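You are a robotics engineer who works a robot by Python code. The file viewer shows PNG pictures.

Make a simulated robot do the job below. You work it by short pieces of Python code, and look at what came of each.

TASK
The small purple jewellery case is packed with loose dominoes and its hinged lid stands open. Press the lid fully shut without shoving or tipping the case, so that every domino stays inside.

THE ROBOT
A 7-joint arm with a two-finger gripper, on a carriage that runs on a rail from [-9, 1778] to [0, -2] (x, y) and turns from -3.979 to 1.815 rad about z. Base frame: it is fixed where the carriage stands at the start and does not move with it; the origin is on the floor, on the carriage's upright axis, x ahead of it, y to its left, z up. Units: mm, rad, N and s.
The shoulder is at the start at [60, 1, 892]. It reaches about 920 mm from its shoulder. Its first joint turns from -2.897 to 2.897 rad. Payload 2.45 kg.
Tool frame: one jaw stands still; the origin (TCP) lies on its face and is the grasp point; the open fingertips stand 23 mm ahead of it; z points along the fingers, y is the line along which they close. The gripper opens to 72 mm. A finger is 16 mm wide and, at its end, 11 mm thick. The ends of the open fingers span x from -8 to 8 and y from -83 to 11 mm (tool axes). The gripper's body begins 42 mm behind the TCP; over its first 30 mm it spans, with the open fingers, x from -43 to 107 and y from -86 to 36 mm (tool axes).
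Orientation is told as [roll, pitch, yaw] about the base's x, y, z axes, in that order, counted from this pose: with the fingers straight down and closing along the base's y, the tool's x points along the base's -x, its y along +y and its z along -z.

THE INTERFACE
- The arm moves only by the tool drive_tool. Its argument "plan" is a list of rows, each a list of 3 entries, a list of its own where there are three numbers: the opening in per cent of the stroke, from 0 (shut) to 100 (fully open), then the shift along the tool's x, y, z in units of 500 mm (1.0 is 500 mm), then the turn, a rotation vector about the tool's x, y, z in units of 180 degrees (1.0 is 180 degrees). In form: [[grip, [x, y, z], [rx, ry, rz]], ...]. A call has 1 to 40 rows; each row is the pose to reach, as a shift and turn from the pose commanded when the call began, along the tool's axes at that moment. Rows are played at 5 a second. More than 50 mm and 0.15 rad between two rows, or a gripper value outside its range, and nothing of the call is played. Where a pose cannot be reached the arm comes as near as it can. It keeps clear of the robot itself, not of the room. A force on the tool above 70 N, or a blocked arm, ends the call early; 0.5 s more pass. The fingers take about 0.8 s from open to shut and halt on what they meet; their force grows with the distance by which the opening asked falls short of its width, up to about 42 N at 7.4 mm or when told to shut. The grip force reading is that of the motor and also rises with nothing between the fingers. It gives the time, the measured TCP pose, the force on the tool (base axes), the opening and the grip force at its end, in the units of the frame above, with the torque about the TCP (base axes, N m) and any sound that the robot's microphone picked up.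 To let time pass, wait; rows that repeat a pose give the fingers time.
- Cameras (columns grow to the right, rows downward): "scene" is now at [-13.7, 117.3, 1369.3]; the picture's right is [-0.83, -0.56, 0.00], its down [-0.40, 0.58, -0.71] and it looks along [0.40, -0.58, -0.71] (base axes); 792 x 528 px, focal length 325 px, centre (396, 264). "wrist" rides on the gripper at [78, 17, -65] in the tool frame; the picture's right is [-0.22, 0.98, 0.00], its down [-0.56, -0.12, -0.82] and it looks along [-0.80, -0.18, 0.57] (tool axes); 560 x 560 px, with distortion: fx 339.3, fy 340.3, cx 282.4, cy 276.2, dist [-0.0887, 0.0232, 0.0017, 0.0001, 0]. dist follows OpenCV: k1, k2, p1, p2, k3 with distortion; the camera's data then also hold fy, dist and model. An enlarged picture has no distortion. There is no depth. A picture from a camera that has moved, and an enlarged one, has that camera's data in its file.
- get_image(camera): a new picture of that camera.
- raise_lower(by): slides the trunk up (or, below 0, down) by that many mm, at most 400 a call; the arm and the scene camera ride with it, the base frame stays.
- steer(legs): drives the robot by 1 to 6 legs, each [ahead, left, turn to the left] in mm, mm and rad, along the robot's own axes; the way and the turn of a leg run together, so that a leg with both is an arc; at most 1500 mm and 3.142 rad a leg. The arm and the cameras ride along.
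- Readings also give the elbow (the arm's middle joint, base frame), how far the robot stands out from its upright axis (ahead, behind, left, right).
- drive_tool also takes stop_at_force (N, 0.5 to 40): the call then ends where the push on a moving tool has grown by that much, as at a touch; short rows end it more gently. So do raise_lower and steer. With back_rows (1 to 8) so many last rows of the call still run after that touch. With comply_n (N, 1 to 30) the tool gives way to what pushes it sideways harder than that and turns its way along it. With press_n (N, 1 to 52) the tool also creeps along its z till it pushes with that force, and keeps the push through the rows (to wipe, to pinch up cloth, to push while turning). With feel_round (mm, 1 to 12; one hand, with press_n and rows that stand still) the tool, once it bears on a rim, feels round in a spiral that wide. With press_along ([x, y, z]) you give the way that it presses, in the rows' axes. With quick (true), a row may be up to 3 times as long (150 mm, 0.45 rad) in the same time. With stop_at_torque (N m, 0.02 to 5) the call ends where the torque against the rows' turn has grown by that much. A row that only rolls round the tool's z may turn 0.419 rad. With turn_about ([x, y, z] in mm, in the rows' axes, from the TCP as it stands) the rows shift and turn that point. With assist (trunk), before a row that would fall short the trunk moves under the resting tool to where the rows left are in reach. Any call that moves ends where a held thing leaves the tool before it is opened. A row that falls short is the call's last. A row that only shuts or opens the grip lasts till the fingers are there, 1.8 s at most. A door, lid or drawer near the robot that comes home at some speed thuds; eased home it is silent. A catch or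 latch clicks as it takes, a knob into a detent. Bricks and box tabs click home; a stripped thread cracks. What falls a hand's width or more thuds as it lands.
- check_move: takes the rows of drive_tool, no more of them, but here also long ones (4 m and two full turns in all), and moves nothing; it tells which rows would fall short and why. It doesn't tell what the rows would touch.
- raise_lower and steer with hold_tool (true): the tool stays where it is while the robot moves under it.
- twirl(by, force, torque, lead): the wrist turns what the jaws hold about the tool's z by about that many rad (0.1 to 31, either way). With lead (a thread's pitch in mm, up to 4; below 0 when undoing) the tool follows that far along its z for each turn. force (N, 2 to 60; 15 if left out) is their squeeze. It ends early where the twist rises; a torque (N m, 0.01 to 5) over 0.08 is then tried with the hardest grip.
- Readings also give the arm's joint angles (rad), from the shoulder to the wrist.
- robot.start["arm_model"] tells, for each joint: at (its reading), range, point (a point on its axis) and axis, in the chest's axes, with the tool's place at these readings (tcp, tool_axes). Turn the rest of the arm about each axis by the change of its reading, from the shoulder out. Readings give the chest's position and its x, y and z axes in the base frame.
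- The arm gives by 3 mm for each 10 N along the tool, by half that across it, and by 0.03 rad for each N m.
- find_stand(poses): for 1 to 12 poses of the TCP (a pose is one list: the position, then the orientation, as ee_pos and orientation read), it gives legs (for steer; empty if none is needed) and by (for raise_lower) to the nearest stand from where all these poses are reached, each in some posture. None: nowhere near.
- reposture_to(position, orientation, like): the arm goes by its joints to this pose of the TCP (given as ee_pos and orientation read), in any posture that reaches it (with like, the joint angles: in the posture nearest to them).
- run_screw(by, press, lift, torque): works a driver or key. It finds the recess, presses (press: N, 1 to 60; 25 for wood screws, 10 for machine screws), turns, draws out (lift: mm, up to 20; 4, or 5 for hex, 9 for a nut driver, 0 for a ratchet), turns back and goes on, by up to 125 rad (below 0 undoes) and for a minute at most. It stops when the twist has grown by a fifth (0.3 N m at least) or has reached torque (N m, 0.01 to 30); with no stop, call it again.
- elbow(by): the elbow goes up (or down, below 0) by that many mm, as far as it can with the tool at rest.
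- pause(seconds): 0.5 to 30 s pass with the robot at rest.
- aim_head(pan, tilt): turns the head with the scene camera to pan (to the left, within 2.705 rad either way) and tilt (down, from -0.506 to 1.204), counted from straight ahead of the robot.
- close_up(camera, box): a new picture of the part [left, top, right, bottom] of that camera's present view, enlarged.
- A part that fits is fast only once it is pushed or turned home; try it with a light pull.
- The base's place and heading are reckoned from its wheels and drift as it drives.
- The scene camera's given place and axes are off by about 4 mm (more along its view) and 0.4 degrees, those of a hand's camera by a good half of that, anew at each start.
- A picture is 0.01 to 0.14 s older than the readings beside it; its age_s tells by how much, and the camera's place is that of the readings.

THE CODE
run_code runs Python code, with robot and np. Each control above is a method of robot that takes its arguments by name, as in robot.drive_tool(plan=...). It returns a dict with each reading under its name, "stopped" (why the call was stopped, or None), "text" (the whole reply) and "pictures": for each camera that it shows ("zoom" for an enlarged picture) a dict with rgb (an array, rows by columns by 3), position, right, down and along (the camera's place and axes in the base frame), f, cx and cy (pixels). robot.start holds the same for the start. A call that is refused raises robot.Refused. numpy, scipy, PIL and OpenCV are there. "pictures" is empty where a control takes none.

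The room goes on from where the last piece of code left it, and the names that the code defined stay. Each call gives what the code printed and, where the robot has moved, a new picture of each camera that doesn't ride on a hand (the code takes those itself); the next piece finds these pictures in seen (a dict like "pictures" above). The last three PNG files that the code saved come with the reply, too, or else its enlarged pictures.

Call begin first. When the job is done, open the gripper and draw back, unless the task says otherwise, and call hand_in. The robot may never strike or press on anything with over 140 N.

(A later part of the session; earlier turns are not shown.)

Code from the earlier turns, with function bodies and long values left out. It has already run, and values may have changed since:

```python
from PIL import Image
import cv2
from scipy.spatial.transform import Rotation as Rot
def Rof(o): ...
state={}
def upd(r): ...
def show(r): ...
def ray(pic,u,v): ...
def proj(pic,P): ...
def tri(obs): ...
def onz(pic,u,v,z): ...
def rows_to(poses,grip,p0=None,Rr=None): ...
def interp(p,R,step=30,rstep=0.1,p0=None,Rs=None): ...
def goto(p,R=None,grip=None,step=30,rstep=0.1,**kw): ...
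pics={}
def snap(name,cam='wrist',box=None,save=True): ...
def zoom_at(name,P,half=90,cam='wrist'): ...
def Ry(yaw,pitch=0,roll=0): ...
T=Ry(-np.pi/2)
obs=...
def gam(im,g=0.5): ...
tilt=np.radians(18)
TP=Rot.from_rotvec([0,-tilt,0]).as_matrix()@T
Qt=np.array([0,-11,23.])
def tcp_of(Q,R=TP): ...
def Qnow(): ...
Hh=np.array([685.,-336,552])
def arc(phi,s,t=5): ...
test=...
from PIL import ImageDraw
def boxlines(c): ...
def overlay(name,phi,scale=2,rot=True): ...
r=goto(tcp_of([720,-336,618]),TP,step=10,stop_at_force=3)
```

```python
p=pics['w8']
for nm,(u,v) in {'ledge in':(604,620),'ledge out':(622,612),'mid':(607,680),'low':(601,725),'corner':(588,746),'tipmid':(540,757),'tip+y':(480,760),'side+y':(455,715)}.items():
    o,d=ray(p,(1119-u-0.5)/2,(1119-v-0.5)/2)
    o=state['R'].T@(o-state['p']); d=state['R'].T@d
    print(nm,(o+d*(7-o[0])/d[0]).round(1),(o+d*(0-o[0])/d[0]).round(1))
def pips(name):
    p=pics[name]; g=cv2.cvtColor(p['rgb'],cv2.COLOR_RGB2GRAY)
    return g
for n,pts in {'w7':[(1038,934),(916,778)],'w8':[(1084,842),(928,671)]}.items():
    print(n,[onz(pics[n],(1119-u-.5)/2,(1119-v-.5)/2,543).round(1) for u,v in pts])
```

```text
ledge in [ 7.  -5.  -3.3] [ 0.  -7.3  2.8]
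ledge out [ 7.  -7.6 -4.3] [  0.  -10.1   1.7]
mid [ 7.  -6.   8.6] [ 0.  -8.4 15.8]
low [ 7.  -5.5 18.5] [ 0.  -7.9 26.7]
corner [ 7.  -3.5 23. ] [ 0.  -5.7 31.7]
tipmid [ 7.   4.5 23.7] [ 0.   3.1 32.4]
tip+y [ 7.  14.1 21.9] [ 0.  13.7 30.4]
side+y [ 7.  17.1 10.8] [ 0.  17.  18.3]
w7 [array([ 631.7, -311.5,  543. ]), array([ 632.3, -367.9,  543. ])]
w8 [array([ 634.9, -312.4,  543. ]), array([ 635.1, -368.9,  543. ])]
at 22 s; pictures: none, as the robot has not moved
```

```python
from scipy.optimize import least_squares
def f2(u,v): return ((1119-u-.5)/2,(1119-v-.5)/2)
O={'p31':[('w2z',316.5,211),('w3z',343,141.5),('w4z',111.5,242),('w5z',93,247),('w6z',185.5,195),('w7',*f2(1038,934)),('w8',*f2(1084,842))],
'p61':[('w2z',182.5,235.5),('w3z',184,173),('w4z',162.5,339),('w5z',170,325.5),('w6z',248.5,289.5),('w7',*f2(916,778)),('w8',*f2(928,671))],
'p51':[('w2z',248.5,223.5),('w3z',262,157.5),('w4z',138.5,293.7),('w5z',133,289.5),('w6z',219,245.5),('w7',*f2(971.5,848.5)),('w8',*f2(997.5,746))],
'p3m':[('w2z',336,257),('w3z',360.5,201.5),('w4z',178.5,231),('w5z',164,238),('w6z',251.5,183.5),('w7',*f2(957.5,970.5)),('w8',*f2(983,886.5))]}
def corr(p,x):
    M=np.stack([p['right'],p['down'],p['along']],1); q=dict(p)
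    M2=M@Rot.from_rotvec(x[3:6]).as_matrix()
    q['position']=p['position']+M@x[:3]; q['right'],q['down'],q['along']=M2.T
    return q
def res(x):
    out=list(x[:3]/2.4*0.6)+list(x[3:6]/0.0042*0.6)
    for i,(k,o) in enumerate(O.items()):
        P=x[6+3*i:9+3*i]
        for n,u,v in o:
            oo,d=ray(corr(pics[n],x),u,v); e=(P-oo)-d*((P-oo)@d); out+=list(e)
    return np.array(out)
x0=np.r_[np.zeros(6),[634,-309,543],[634,-365,543],[634,-337,543],[660,-309,543]]
s=least_squares(res,x0); cx_=s.x
print(cx_[:3].round(2),np.degrees(cx_[3:6]).round(2),cx_[6:].reshape(-1,3).round(1),np.std(s.fun))
for k,o in obs.items():
    P,e=tri([(corr(pics[n],cx_),u,v) for n,u,v in o]);print(k,P.round(1),e)
```

```text
[-3.16  2.75 -1.97] [-0.23 -0.21  0.7 ] [[ 631.3 -309.7  548. ]
 [ 631.  -365.5  548.2]
 [ 631.1 -337.6  548.2]
 [ 656.3 -309.8  548.4]] 0.584200966894406
pip31 [ 631.3 -309.5  548.2] [0.2, 0.3, 0.7, 0.5, 1.0]
pip61 [ 631.  -365.5  548.3] [0.3, 0.3, 0.8, 0.7, 1.1]
lidTop+y(in) [ 688.  -287.4  625.9] [1.3, 0.2, 1.2, 1.0]
lidTop-y [ 688.8 -386.6  625.2] [0.5, 0.4, 0.8]
tab-y [ 689.  -349.   637.6] [0.7, 0.8, 0.7, 0.9]
tab+y [ 689.4 -326.1  637.7] [0.9, 1.3, 0.9, 1.4]
lidBot+y [ 684.2 -288.6  558.6] [0.7, 0.8, 0.4, 0.7]
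rimFront-y [ 610.  -385.3  554.2] [0.5, 1.0, 1.0, 0.5, 1.4]
rimFront+y [ 611.5 -288.9  555.7] [2.5, 1.2, 0.5, 2.9, 1.0]
botFront+y [ 611.4 -289.3  526.9] [0.8, 0.6, 0.5, 0.7, 0.6]
botBack+y [ 678.4 -287.9  530. ] [0.5, 0.7, 1.2]
at 22 s; pictures: none, as the robot has not moved
```

```python
Hh=np.array([681.5,-337.5,556.5])
def overlay(name,phi,scale=2,rot=True):
    p=corr(pics[name],cx_); im=Image.fromarray(gam(p['rgb'],0.6)); im=im.resize((im.width*scale,im.height*scale),Image.BICUBIC); d=ImageDraw.Draw(im)
    body=[np.array([x,y,z]) for x in (609,680) for y in (-387.5,-287.5) for z in (526.5,555.5)]
    lid=[arc(phi,s,t)+[0,dy,0] for s in (1.5,72) for dy in (-50,50) for t in (-1,5)]
    tab=[arc(phi,s,t)+[0,dy,0] for s in (72,83) for dy in (-12,12) for t in (-1,4)]
    for c,col in ((body,'lime'),(lid,'red'),(tab,'yellow')):
        for a,b in boxlines(c):
            pts=proj(p,np.linspace(a,b,8))*scale+ (scale-1)/2
            d.line([tuple(q) for q in pts],fill=col)
    for P in cx_[6:].reshape(-1,3):
        u,v=proj(p,P)[0]*scale; d.ellipse([u-3,v-3,u+3,v+3],outline='cyan')
    if rot: im=im.rotate(180)
    im.save(name+'_o.png')
def path(Qs,step=3,R=TP,**kw):
    poses=[];p0=state['p'];Rs=state['R']
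    for Q in Qs:
        seg=interp(tcp_of(Q,R),R,step=step,p0=p0,Rs=Rs);poses+=seg;p0,Rs=seg[-1]
    r=upd(robot.drive_tool(plan=rows_to(poses,0),**kw));show(r);print('Q',Qnow().round(1))
    for l in r['text'].split('\n'):
        if any(w in l.lower() for w in ('sound','click','thud','heard','mean','stop')): print(l)
    return r
r=path([[708,-337.5,623],[680,-337.5,623]],step=2.5,stop_at_force=2.5)
snap('w9',save=False); overlay('w9',80)
```

```text
{'stopped': None, 'time': 26.2, 'ee_pos': [683.2, -337.7, 649.5], 'orientation': [0.321, 0.005, -1.571], 'wrist_force': [0.4, 0.3, -0.2], 'torque': [0.0, 0.0, -0.01], 'finger_gap': 0.0, 'finger_force': 32.6, 'joint angles': [0.611, 0.984, 0.152, 1.101, -0.183, 0.92, 0.749], 'elbow': [356.3, -200.2, 943.2]}
Q [ 680.  -337.6  624.2]
at 26 s; pictures: scene, w9_o.png
```

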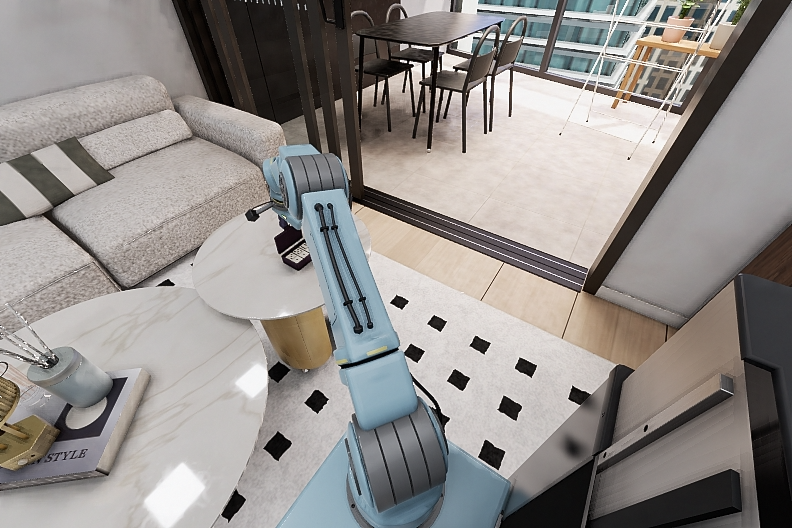

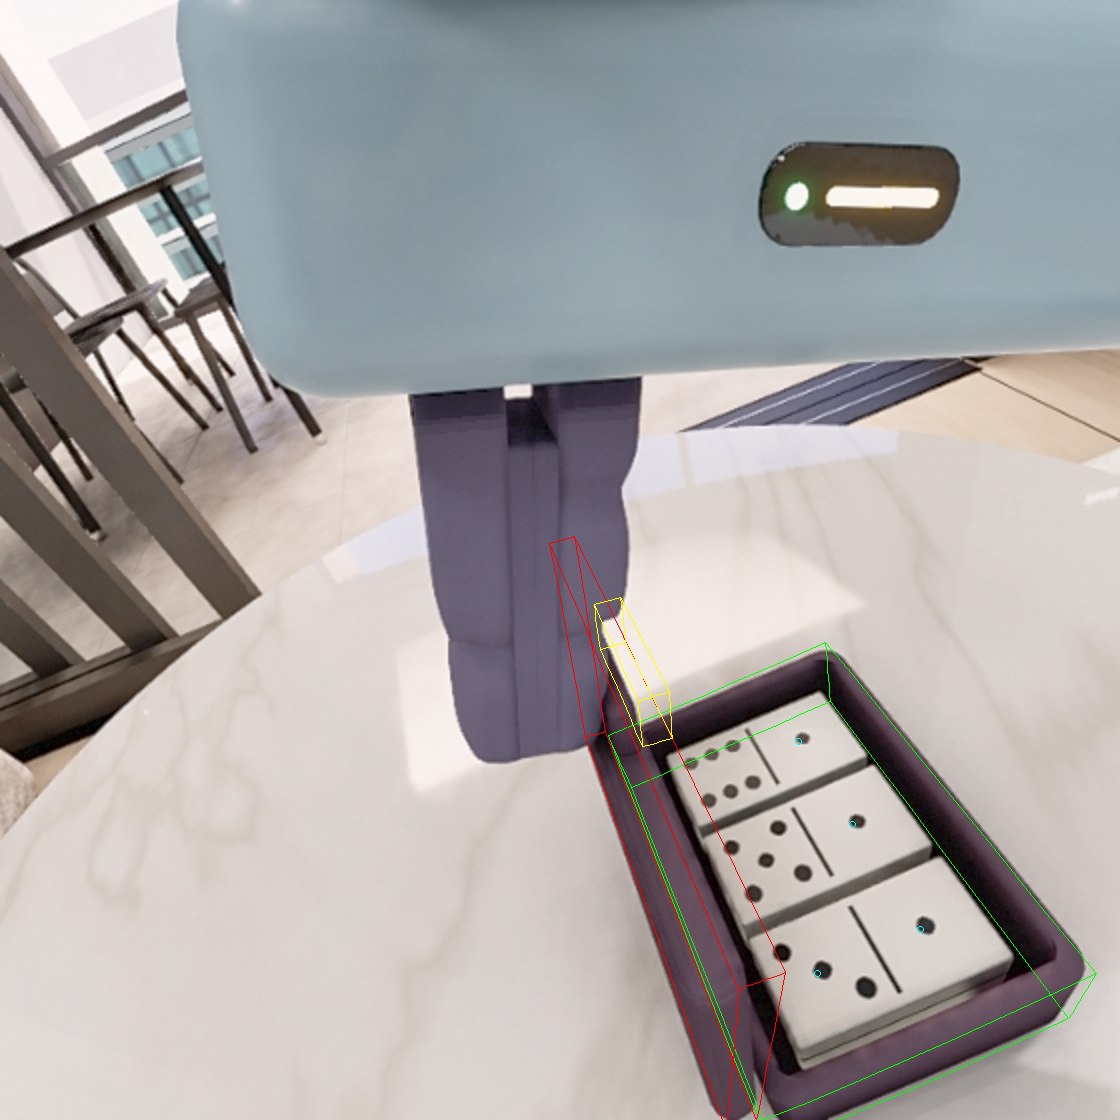

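```python
r=path([arc(76,66,4.5),arc(68,65,4),arc(60,64,4),arc(50,63,4)],step=2.5,stop_at_force=2.5)
snap('w10',save=False); overlay('w10',50)
snap('s10','scene',box=[255,215,345,275])
```

```text
{'stopped': "stopped in row 5: the force on the tool changed by as much as was asked; the commanded pose now lies on the row's line, as far along as the tool got", 'time': 27.6, 'ee_pos': [677.4, -337.1, 647.2], 'orientation': [0.319, -0.005, -1.571], 'wrist_force': [0.4, 0.2, 1.1], 'torque': [0.03, 0.02, -0.03], 'finger_gap': 0.0, 'finger_force': 32.3, 'joint angles': [0.611, 0.97, 0.147, 1.134, -0.182, 0.894, 0.757], 'elbow': [353.5, -198.2, 948.7]}
Q [ 674.2 -337.2  621.9]
stopped in row 5: the force on the tool changed by as much as was asked; the commanded pose now lies on the row's line, as far along as the tool got
at 28 s; pictures: scene, w10_o.png, s10.png
```

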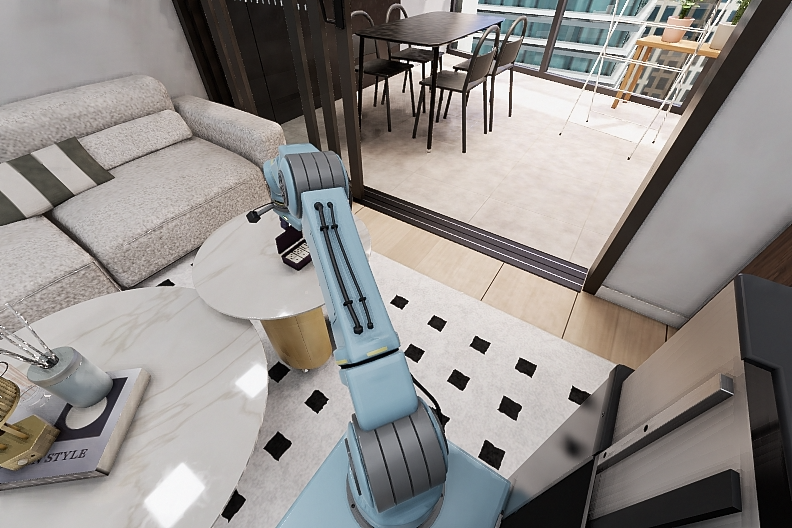

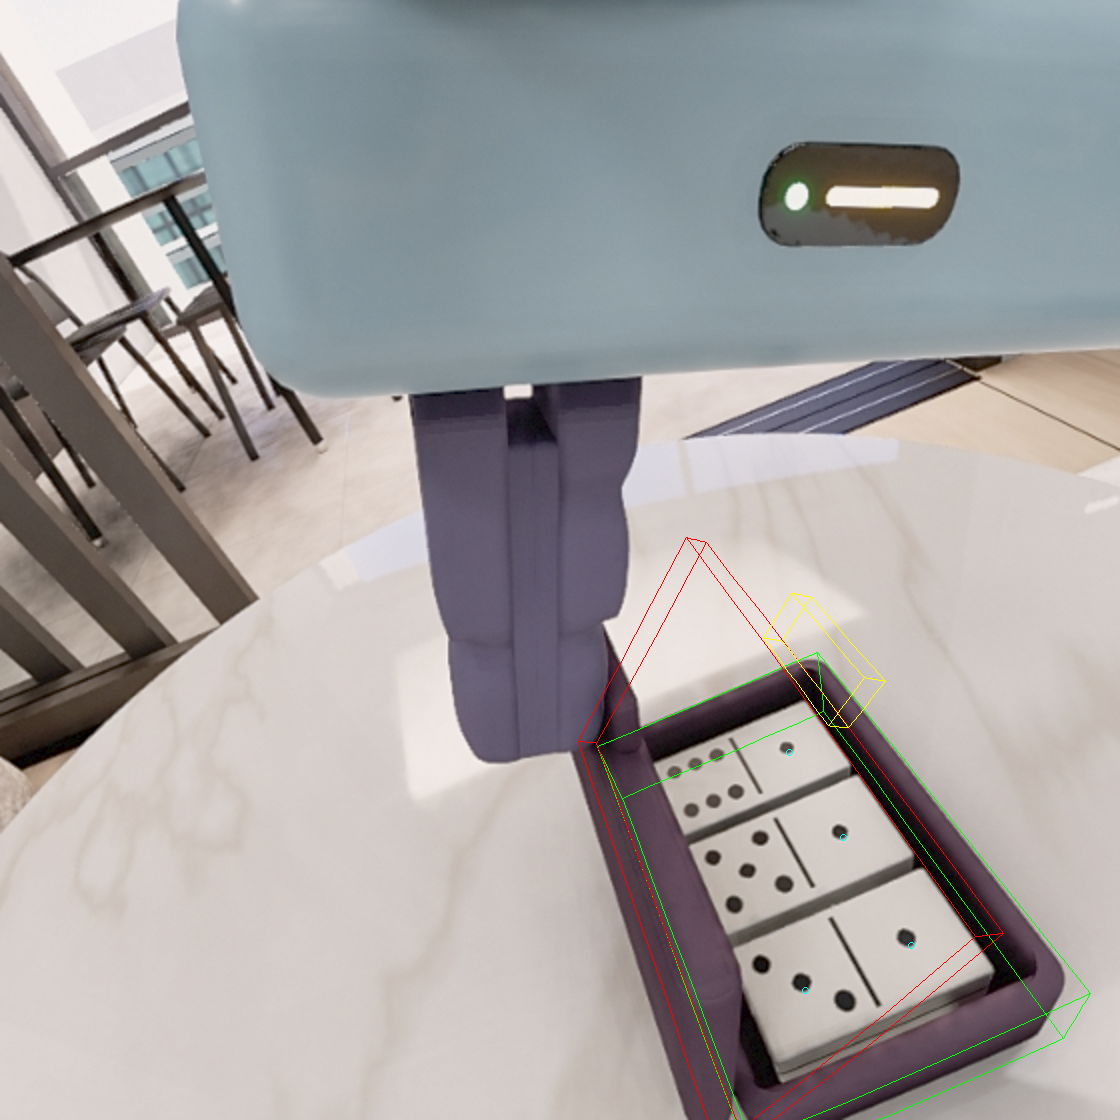

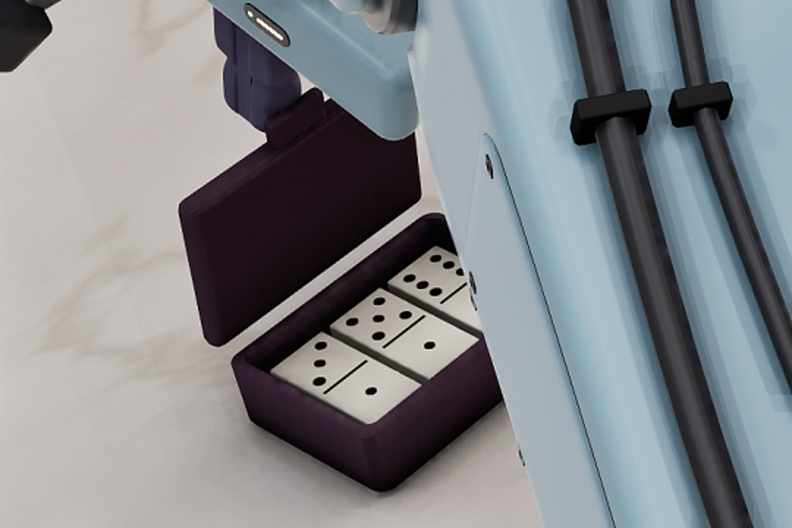

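```python
r=upd(robot.pause(seconds=2)); print(r['text'])
p=snap('w10z',box=[190,120,330,260],save=False)
Image.fromarray(gam(p['rgb'],0.45)[::-1,::-1]).resize((1000,1000),Image.BICUBIC).save('a.png')
p=snap('s10z','scene',box=[270,215,315,245],save=False)
Image.fromarray(gam(p['rgb'],0.5)).save('b.png')
overlay('w10',80)
```

```text
time: 29.6
ee_pos: [677.2, -337.1, 647.1]
orientation: [0.319, -0.005, -1.571]
wrist_force: [-0.1, -0.5, 2.5]
mean force: [0.24, -0.24, 2.11]
torque: [-0.01, 0.01, -0.01]
finger_gap: 0.0
finger_force: 32.7
joint angles: [0.611, 0.97, 0.147, 1.136, -0.18, 0.89, 0.757]
elbow: [353.5, -198.2, 948.7]
trunk travel left (down, up): [-234.0, 356.0]
robot x, y, heading: [-3.4, -1.0, -0.004]
stands out: [695.0, 228.0, 1988.0, 402.0]
chest position: [-0.7, 1.4, 751.6]
chest axes: [[1.0, 0.0, 0.0001], [0.0, 1.0, -0.0001], [-0.0001, 0.0001, 1.0]]
head pan, tilt: [-0.972, 0.785]
at 30 s; pictures: scene, a.png, b.png, w10_o.png
```

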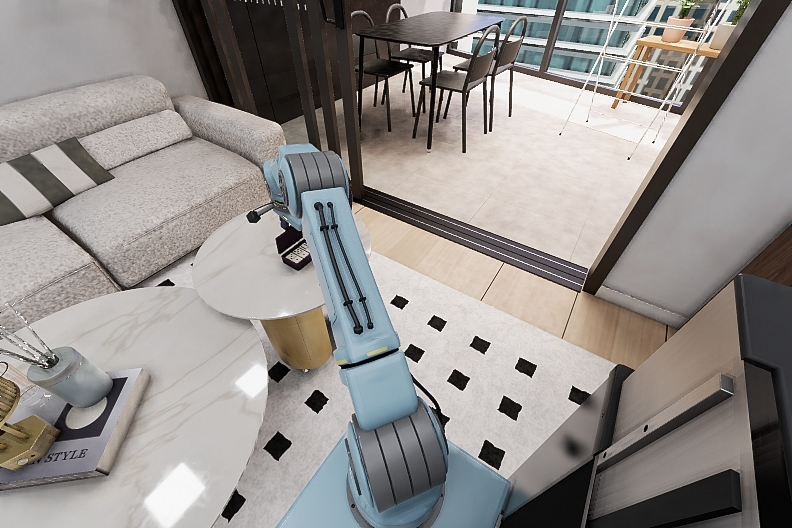

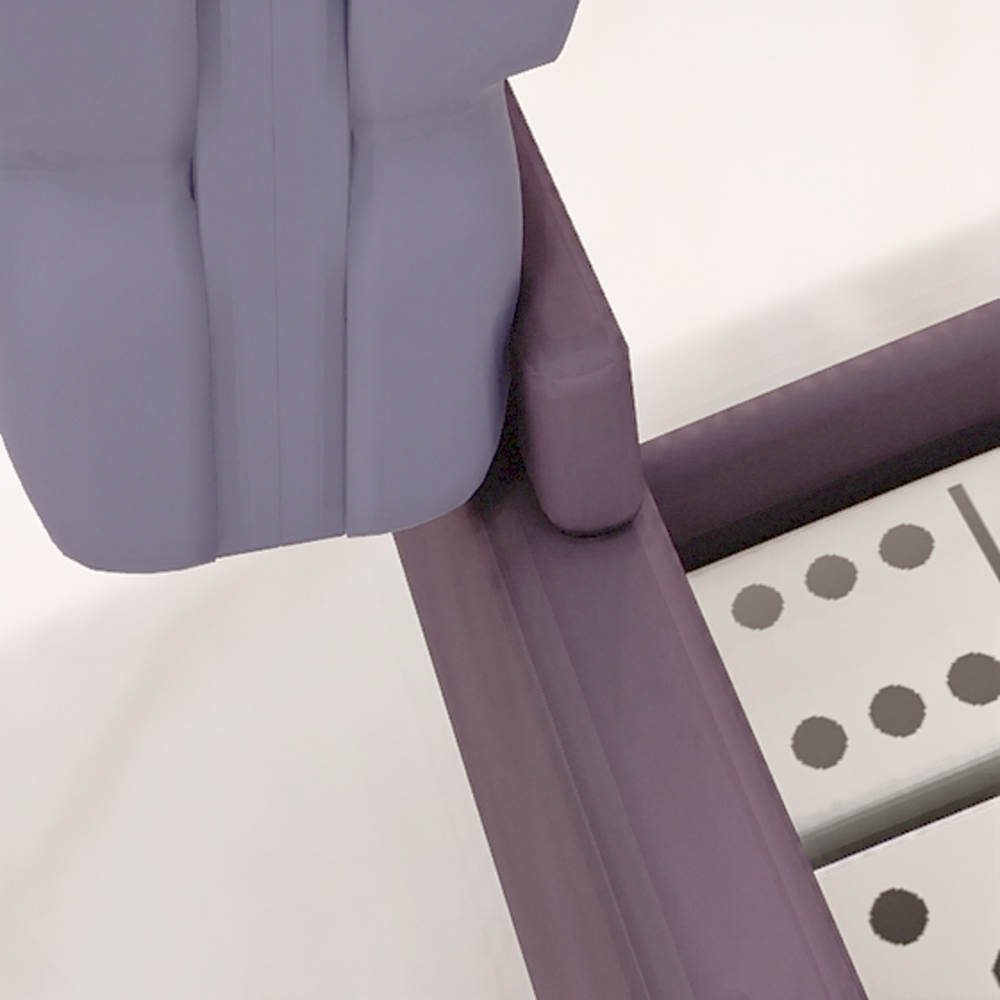

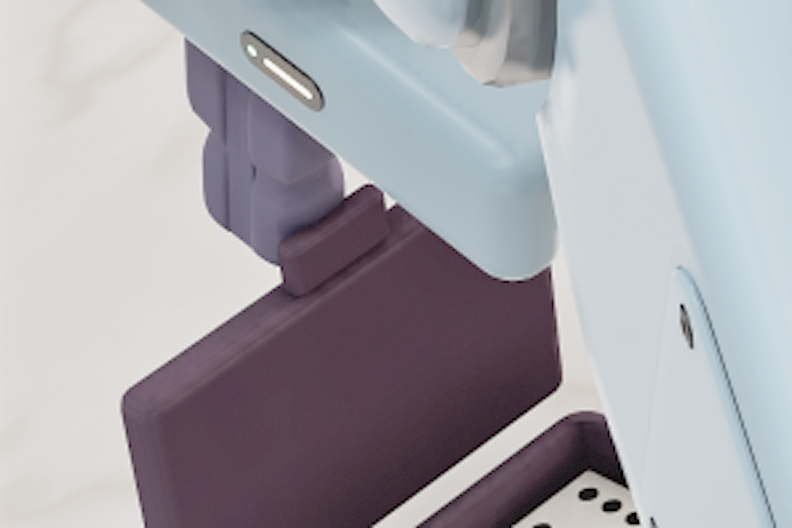

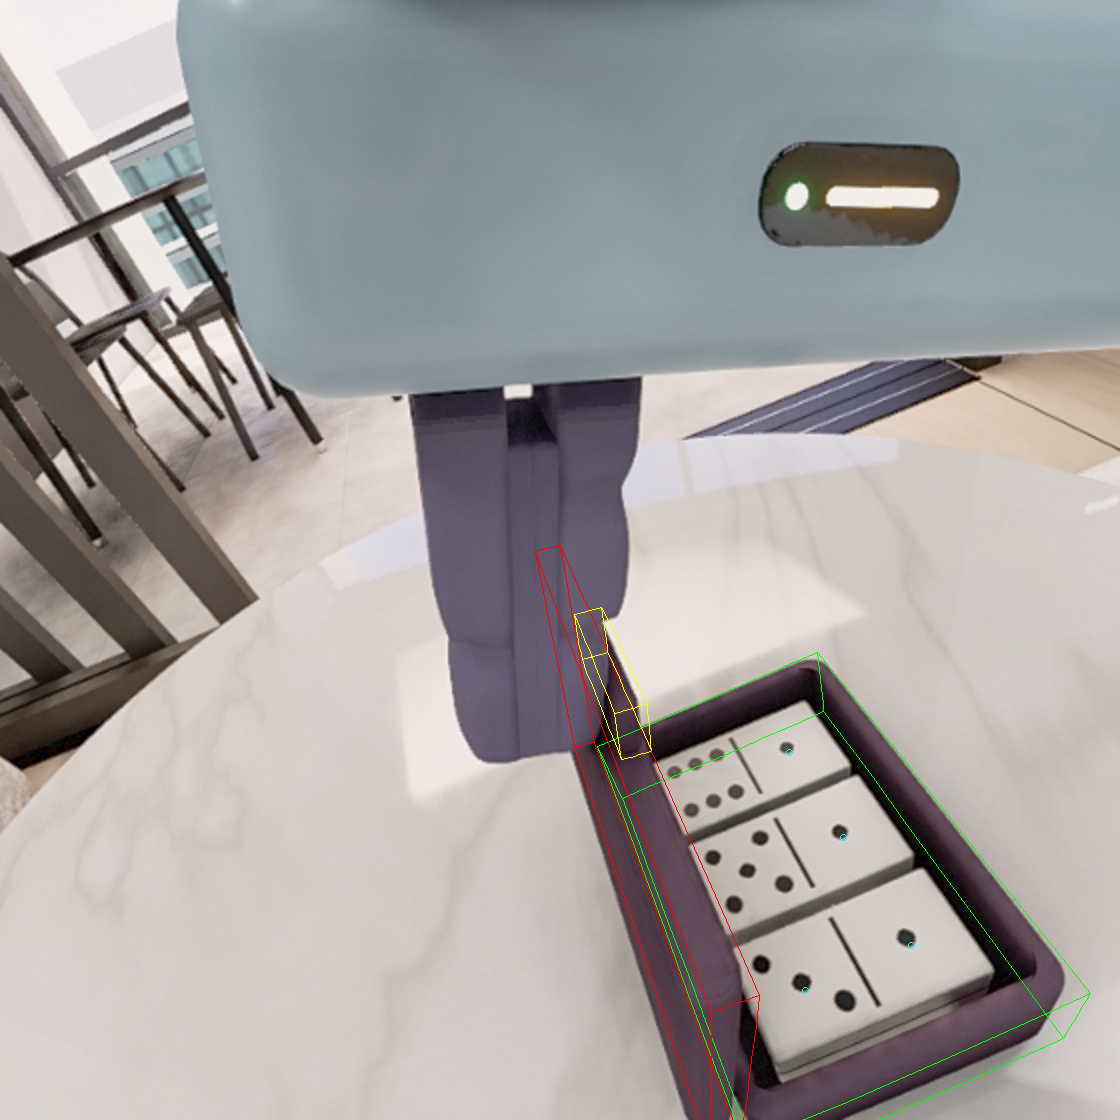

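```python
r=path([[678,-337.5,625],[692,-337.5,626]],step=3)
TP2=Rot.from_rotvec([0,-np.radians(5),0]).as_matrix()@T
print(robot.check_move(plan=rows_to([(tcp_of([692,-337.5,626],TP2),TP2),(tcp_of([688,-337.5,613],TP2),TP2)]+[(tcp_of(arc(f,58),TP2),TP2) for f in (80,60,30,0)],0))['text'])
snap('w11',save=False); overlay('w11',80)
```

```text
{'stopped': None, 'time': 31.5, 'ee_pos': [695.1, -337.1, 650.7], 'orientation': [0.312, 0.0, -1.571], 'wrist_force': [-1.4, 0.8, 0.0], 'torque': [-0.04, -0.02, 0.03], 'finger_gap': 0.0, 'finger_force': 33.4, 'joint angles': [0.586, 1.014, 0.134, 1.023, -0.201, 0.979, 0.745], 'elbow': [367.6, -197.2, 934.0]}
Q [ 691.7 -337.1  625.4]
every row is in reach
at 31 s; pictures: scene, w11_o.png
```

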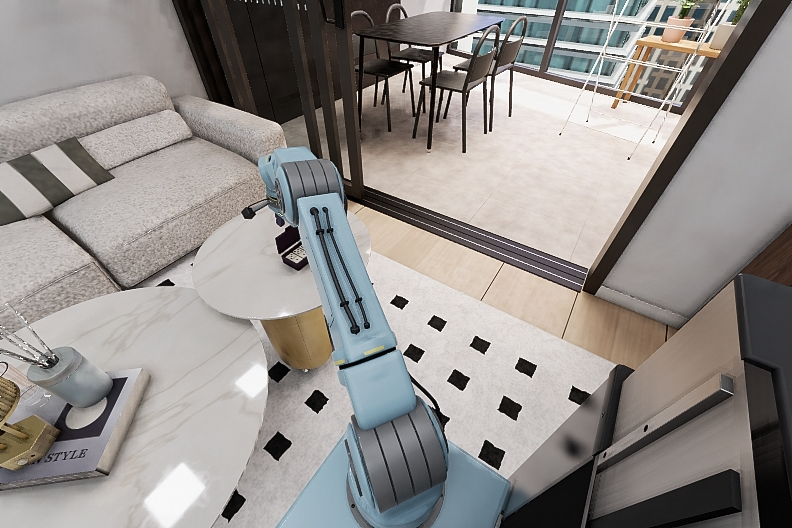

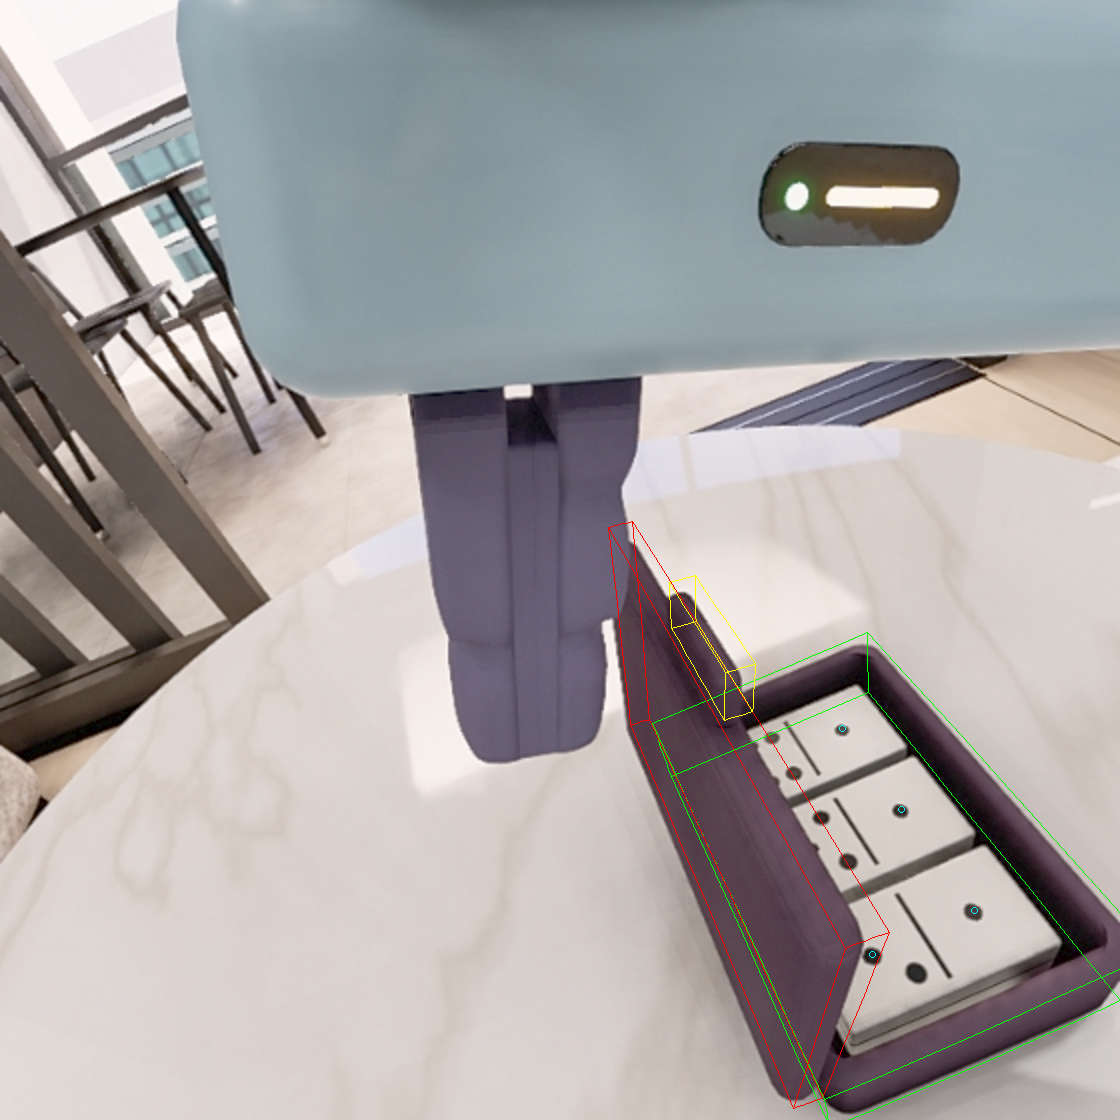

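```python
r=goto(tcp_of([692,-337.5,624],TP2),TP2,rstep=0.03)
r=path([[688,-337.5,612]],step=3,R=TP2,stop_at_force=2.5)
snap('w12',save=False); overlay('w12',80)
if r['stopped'] is None:
    r=path([arc(80,56,5),arc(72,56,4),arc(64,56,4),arc(55,56,4)],step=2.5,R=TP2,stop_at_force=2.5)
    r=upd(robot.pause(seconds=1)); print(r['mean force'] if 'mean force' in r else r['text'])
    snap('w13',save=False); overlay('w13',55)
```

```text
{'stopped': None, 'time': 33.7, 'ee_pos': [700.6, -338.2, 647.8], 'orientation': [0.086, 0.005, -1.572], 'wrist_force': [1.0, 0.3, -0.2], 'torque': [-0.01, -0.03, -0.01], 'finger_gap': 0.0, 'finger_force': 32.6, 'joint angles': [0.501, 1.173, 0.012, 0.654, -0.393, 1.473, 0.641], 'elbow': [400.0, -186.8, 870.7]}
{'stopped': None, 'time': 35.2, 'ee_pos': [698.2, -339.1, 635.3], 'orientation': [0.091, -0.003, -1.573], 'wrist_force': [-0.1, -0.1, -0.4], 'torque': [-0.01, 0.04, -0.02], 'finger_gap': 0.0, 'finger_force': 32.8, 'joint angles': [0.504, 1.162, 0.017, 0.716, -0.374, 1.4, 0.668], 'elbow': [398.9, -187.4, 876.4]}
Q [ 689.3 -339.2  611.4]
{'stopped': None, 'time': 39.3, 'ee_pos': [660.9, -337.5, 629.7], 'orientation': [0.079, -0.002, -1.571], 'wrist_force': [-0.2, -0.6, 0.6], 'torque': [-0.03, -0.01, 0.0], 'finger_gap': 0.0, 'finger_force': 32.5, 'joint angles': [0.534, 1.047, 0.028, 0.991, -0.321, 1.216, 0.71], 'elbow': [379.9, -187.4, 921.5]}
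Q [ 651.7 -337.5  605.9]
[-0.1, 0.38, -0.14]
at 40 s; pictures: scene, w12_o.png, w13_o.png
```

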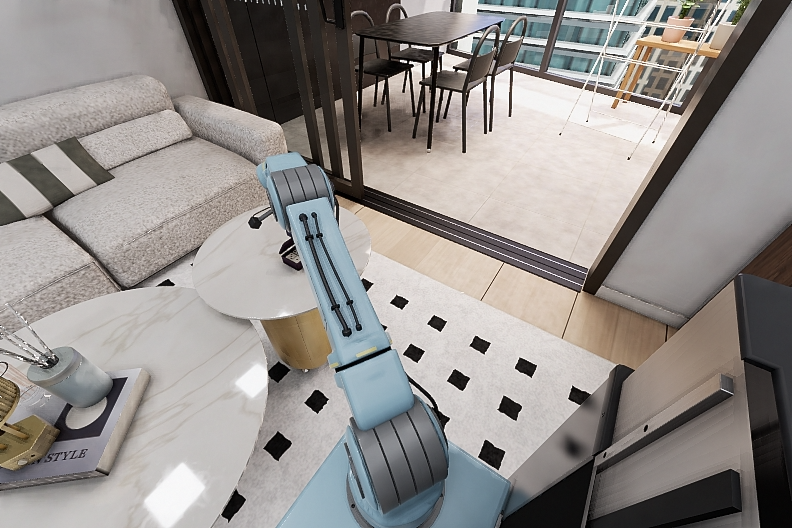

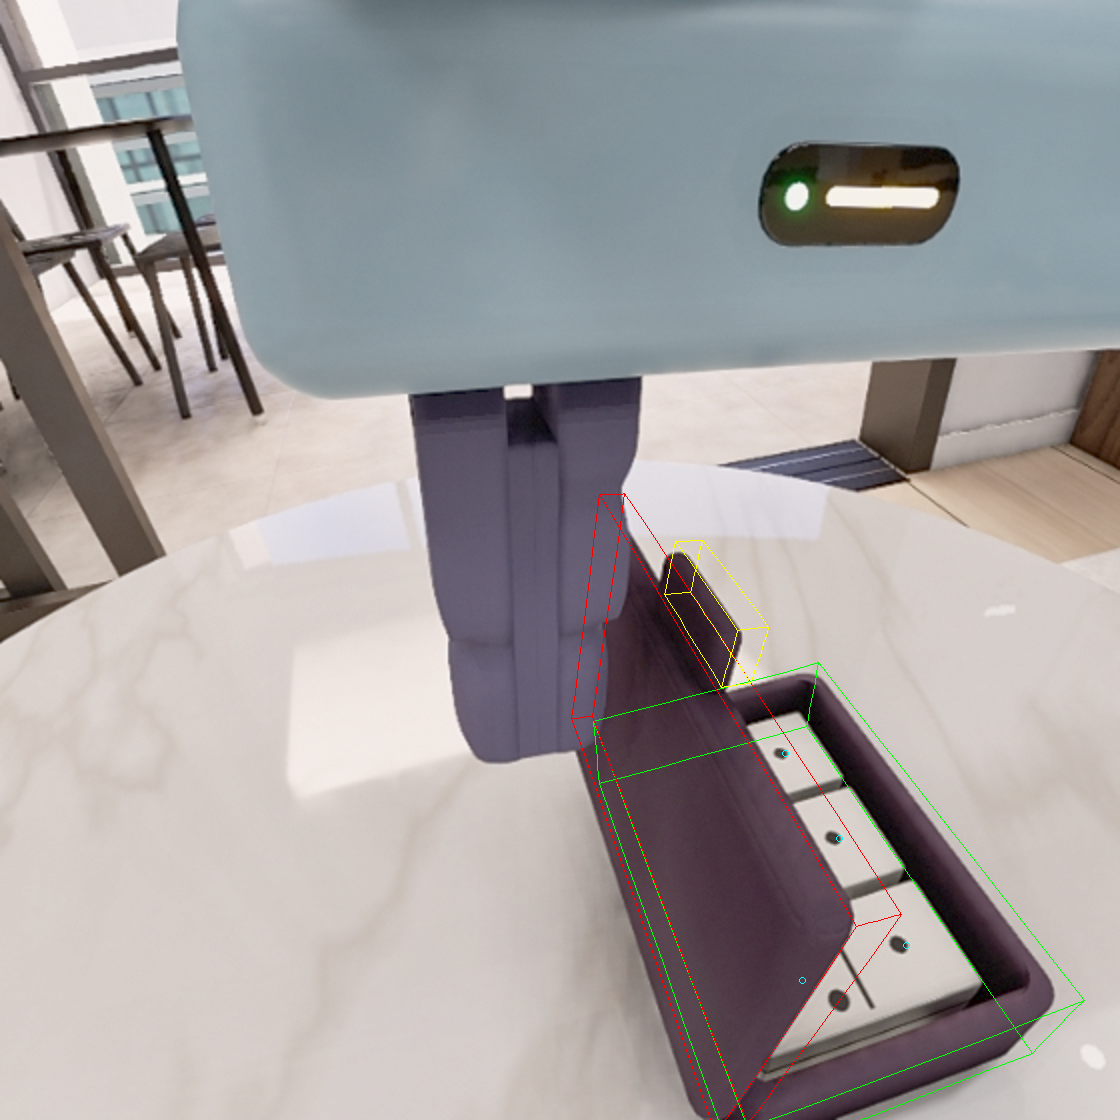

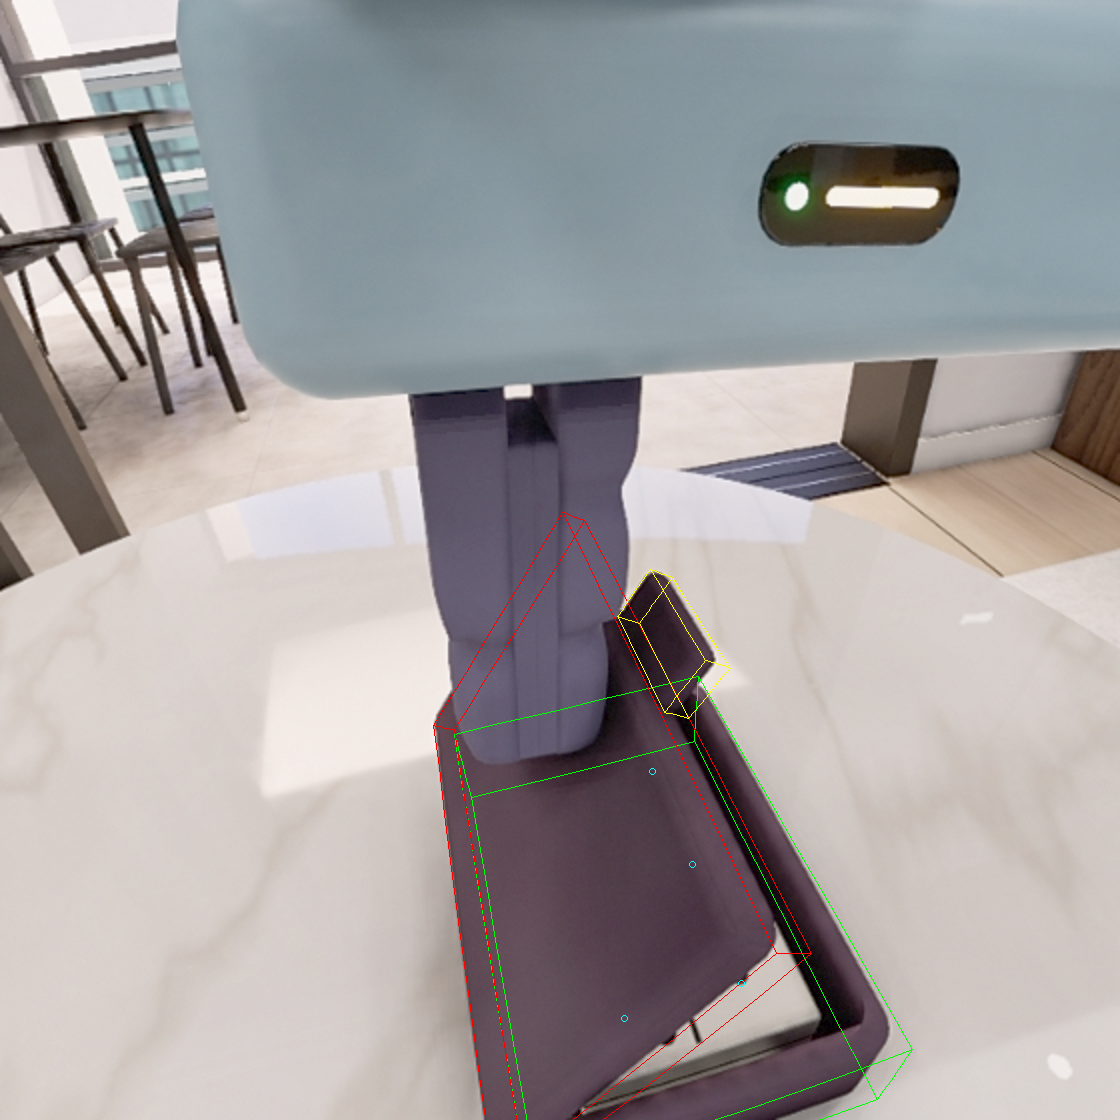

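```python
r=path([arc(46,56.5,4),arc(37,57,4),arc(28,58,4.5),arc(20,58.5,5),arc(12,59,5)],step=2.5,R=TP2,stop_at_force=2.5)
r=upd(robot.pause(seconds=1)); print(r['mean force'])
snap('w14',save=False); overlay('w14',12)
snap('s14','scene',box=[255,220,345,280])
```

```text
{'stopped': None, 'time': 44.9, 'ee_pos': [633.8, -337.8, 596.3], 'orientation': [0.086, 0.004, -1.571], 'wrist_force': [-0.5, 0.9, 0.5], 'torque': [0.0, 0.0, 0.01], 'finger_gap': 0.0, 'finger_force': 33.1, 'joint angles': [0.565, 1.021, 0.042, 1.157, -0.265, 1.044, 0.738], 'elbow': [367.3, -195.3, 931.9]}
Q [ 624.8 -337.7  572.4]
[-0.03, -0.01, 0.44]
at 46 s; pictures: scene, w14_o.png, s14.png
```

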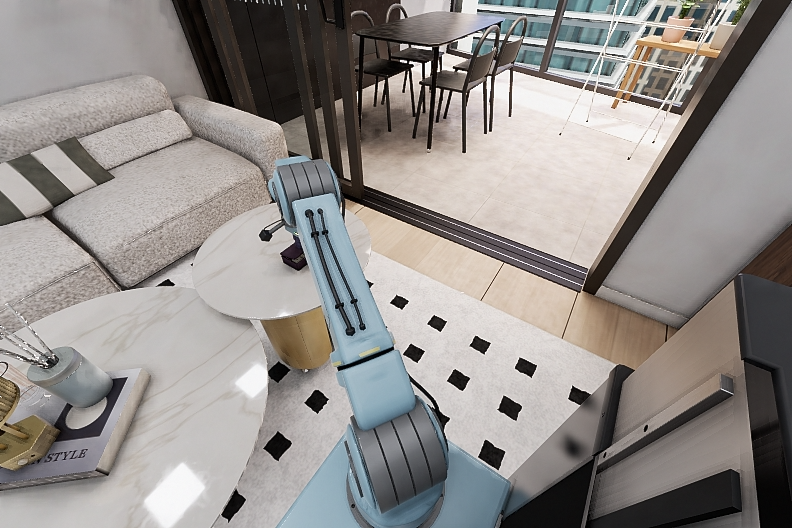

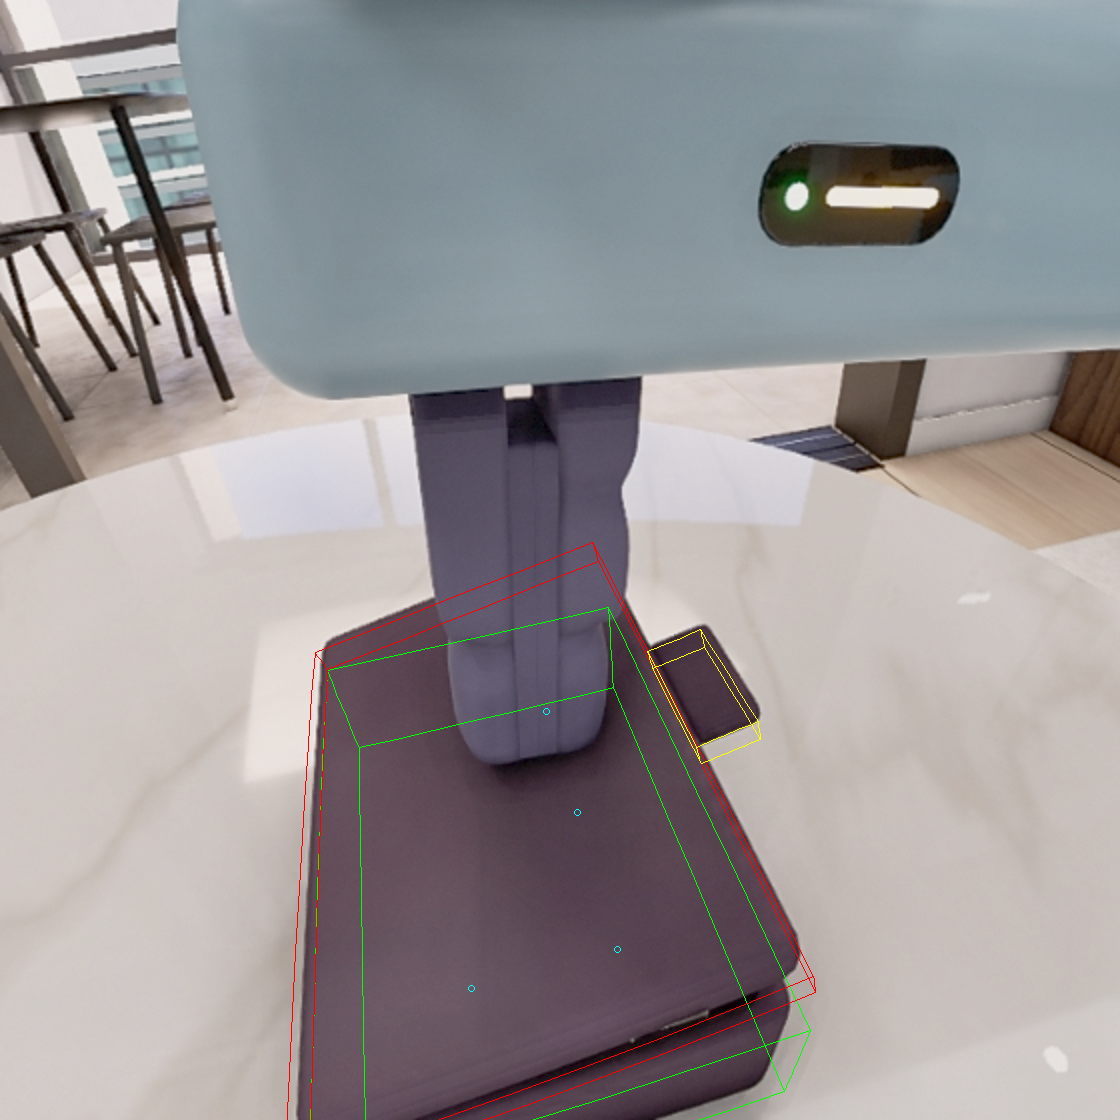

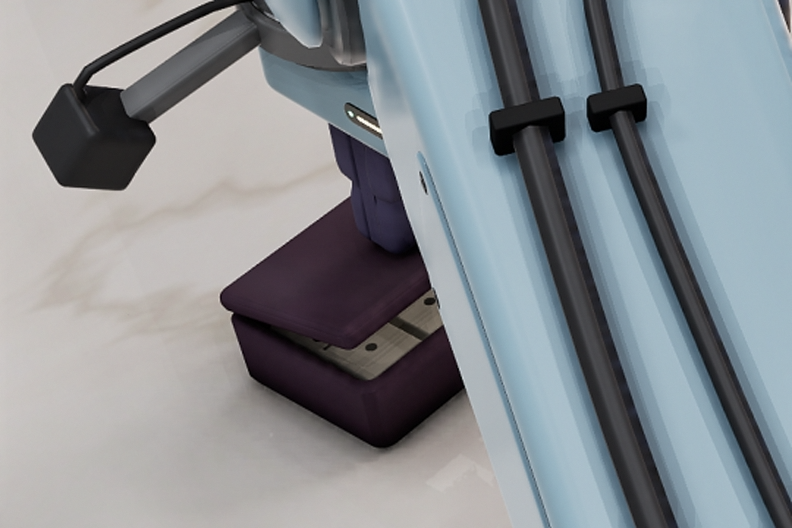

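```python
r=path([[623,-337.5,563],[622.5,-337.5,554]],step=1.0,R=TP2,stop_at_force=5)
print(r['text'])
r=upd(robot.pause(seconds=1)); print(r['mean force'],Qnow())
snap('w15',save=False); overlay('w15',0)
snap('s15','scene',box=[270,235,320,275])
```

```text
{'stopped': "stopped in row 18: the force on the tool changed by as much as was asked; the commanded pose now lies on the row's line, as far along as the tool got", 'time': 50.1, 'ee_pos': [631.6, -336.8, 583.3], 'orientation': [0.09, -0.005, -1.572], 'wrist_force': [0.2, 0.4, 0.4], 'torque': [-0.01, 0.0, -0.01], 'finger_gap': 0.0, 'finger_force': 33.0, 'joint angles': [0.564, 1.028, 0.038, 1.183, -0.251, 0.993, 0.754], 'elbow': [369.4, -196.8, 926.4]}
Q [ 622.7 -336.9  559.4]
heard: thud
stopped in row 18: the force on the tool changed by as much as was asked; the commanded pose now lies on the row's line, as far along as the tool got
time: 50.1
ee_pos: [631.6, -336.8, 583.3]
orientation: [0.09, -0.005, -1.572]
wrist_force: [0.2, 0.4, 0.4]
torque: [-0.01, 0.0, -0.01]
finger_gap: 0.0
finger_force: 33.0
joint angles: [0.564, 1.028, 0.038, 1.183, -0.251, 0.993, 0.754]
elbow: [369.4, -196.8, 926.4]
joints allow a turn about the tool's z of: [3.316, -4.189]
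trunk travel left (down, up): [-234.0, 356.0]
robot x, y, heading: [-3.4, -1.0, -0.004]
stands out: [678.0, 228.0, 1988.0, 401.0]
chest position: [-0.6, 1.4, 751.6]
chest axes: [[1.0, 0.0, 0.0001], [0.0, 1.0, 0.0], [-0.0001, 0.0, 1.0]]
head pan, tilt: [-0.972, 0.785]
heard: thud
stopped in row 18: the force on the tool changed by as much as was asked; the commanded pose now lies on the row's line, as far along as the tool got
[-0.47, -0.12, 1.11] [ 622.71164672 -336.860988    559.40453063]
at 51 s; pictures: scene, w15_o.png, s15.png
```

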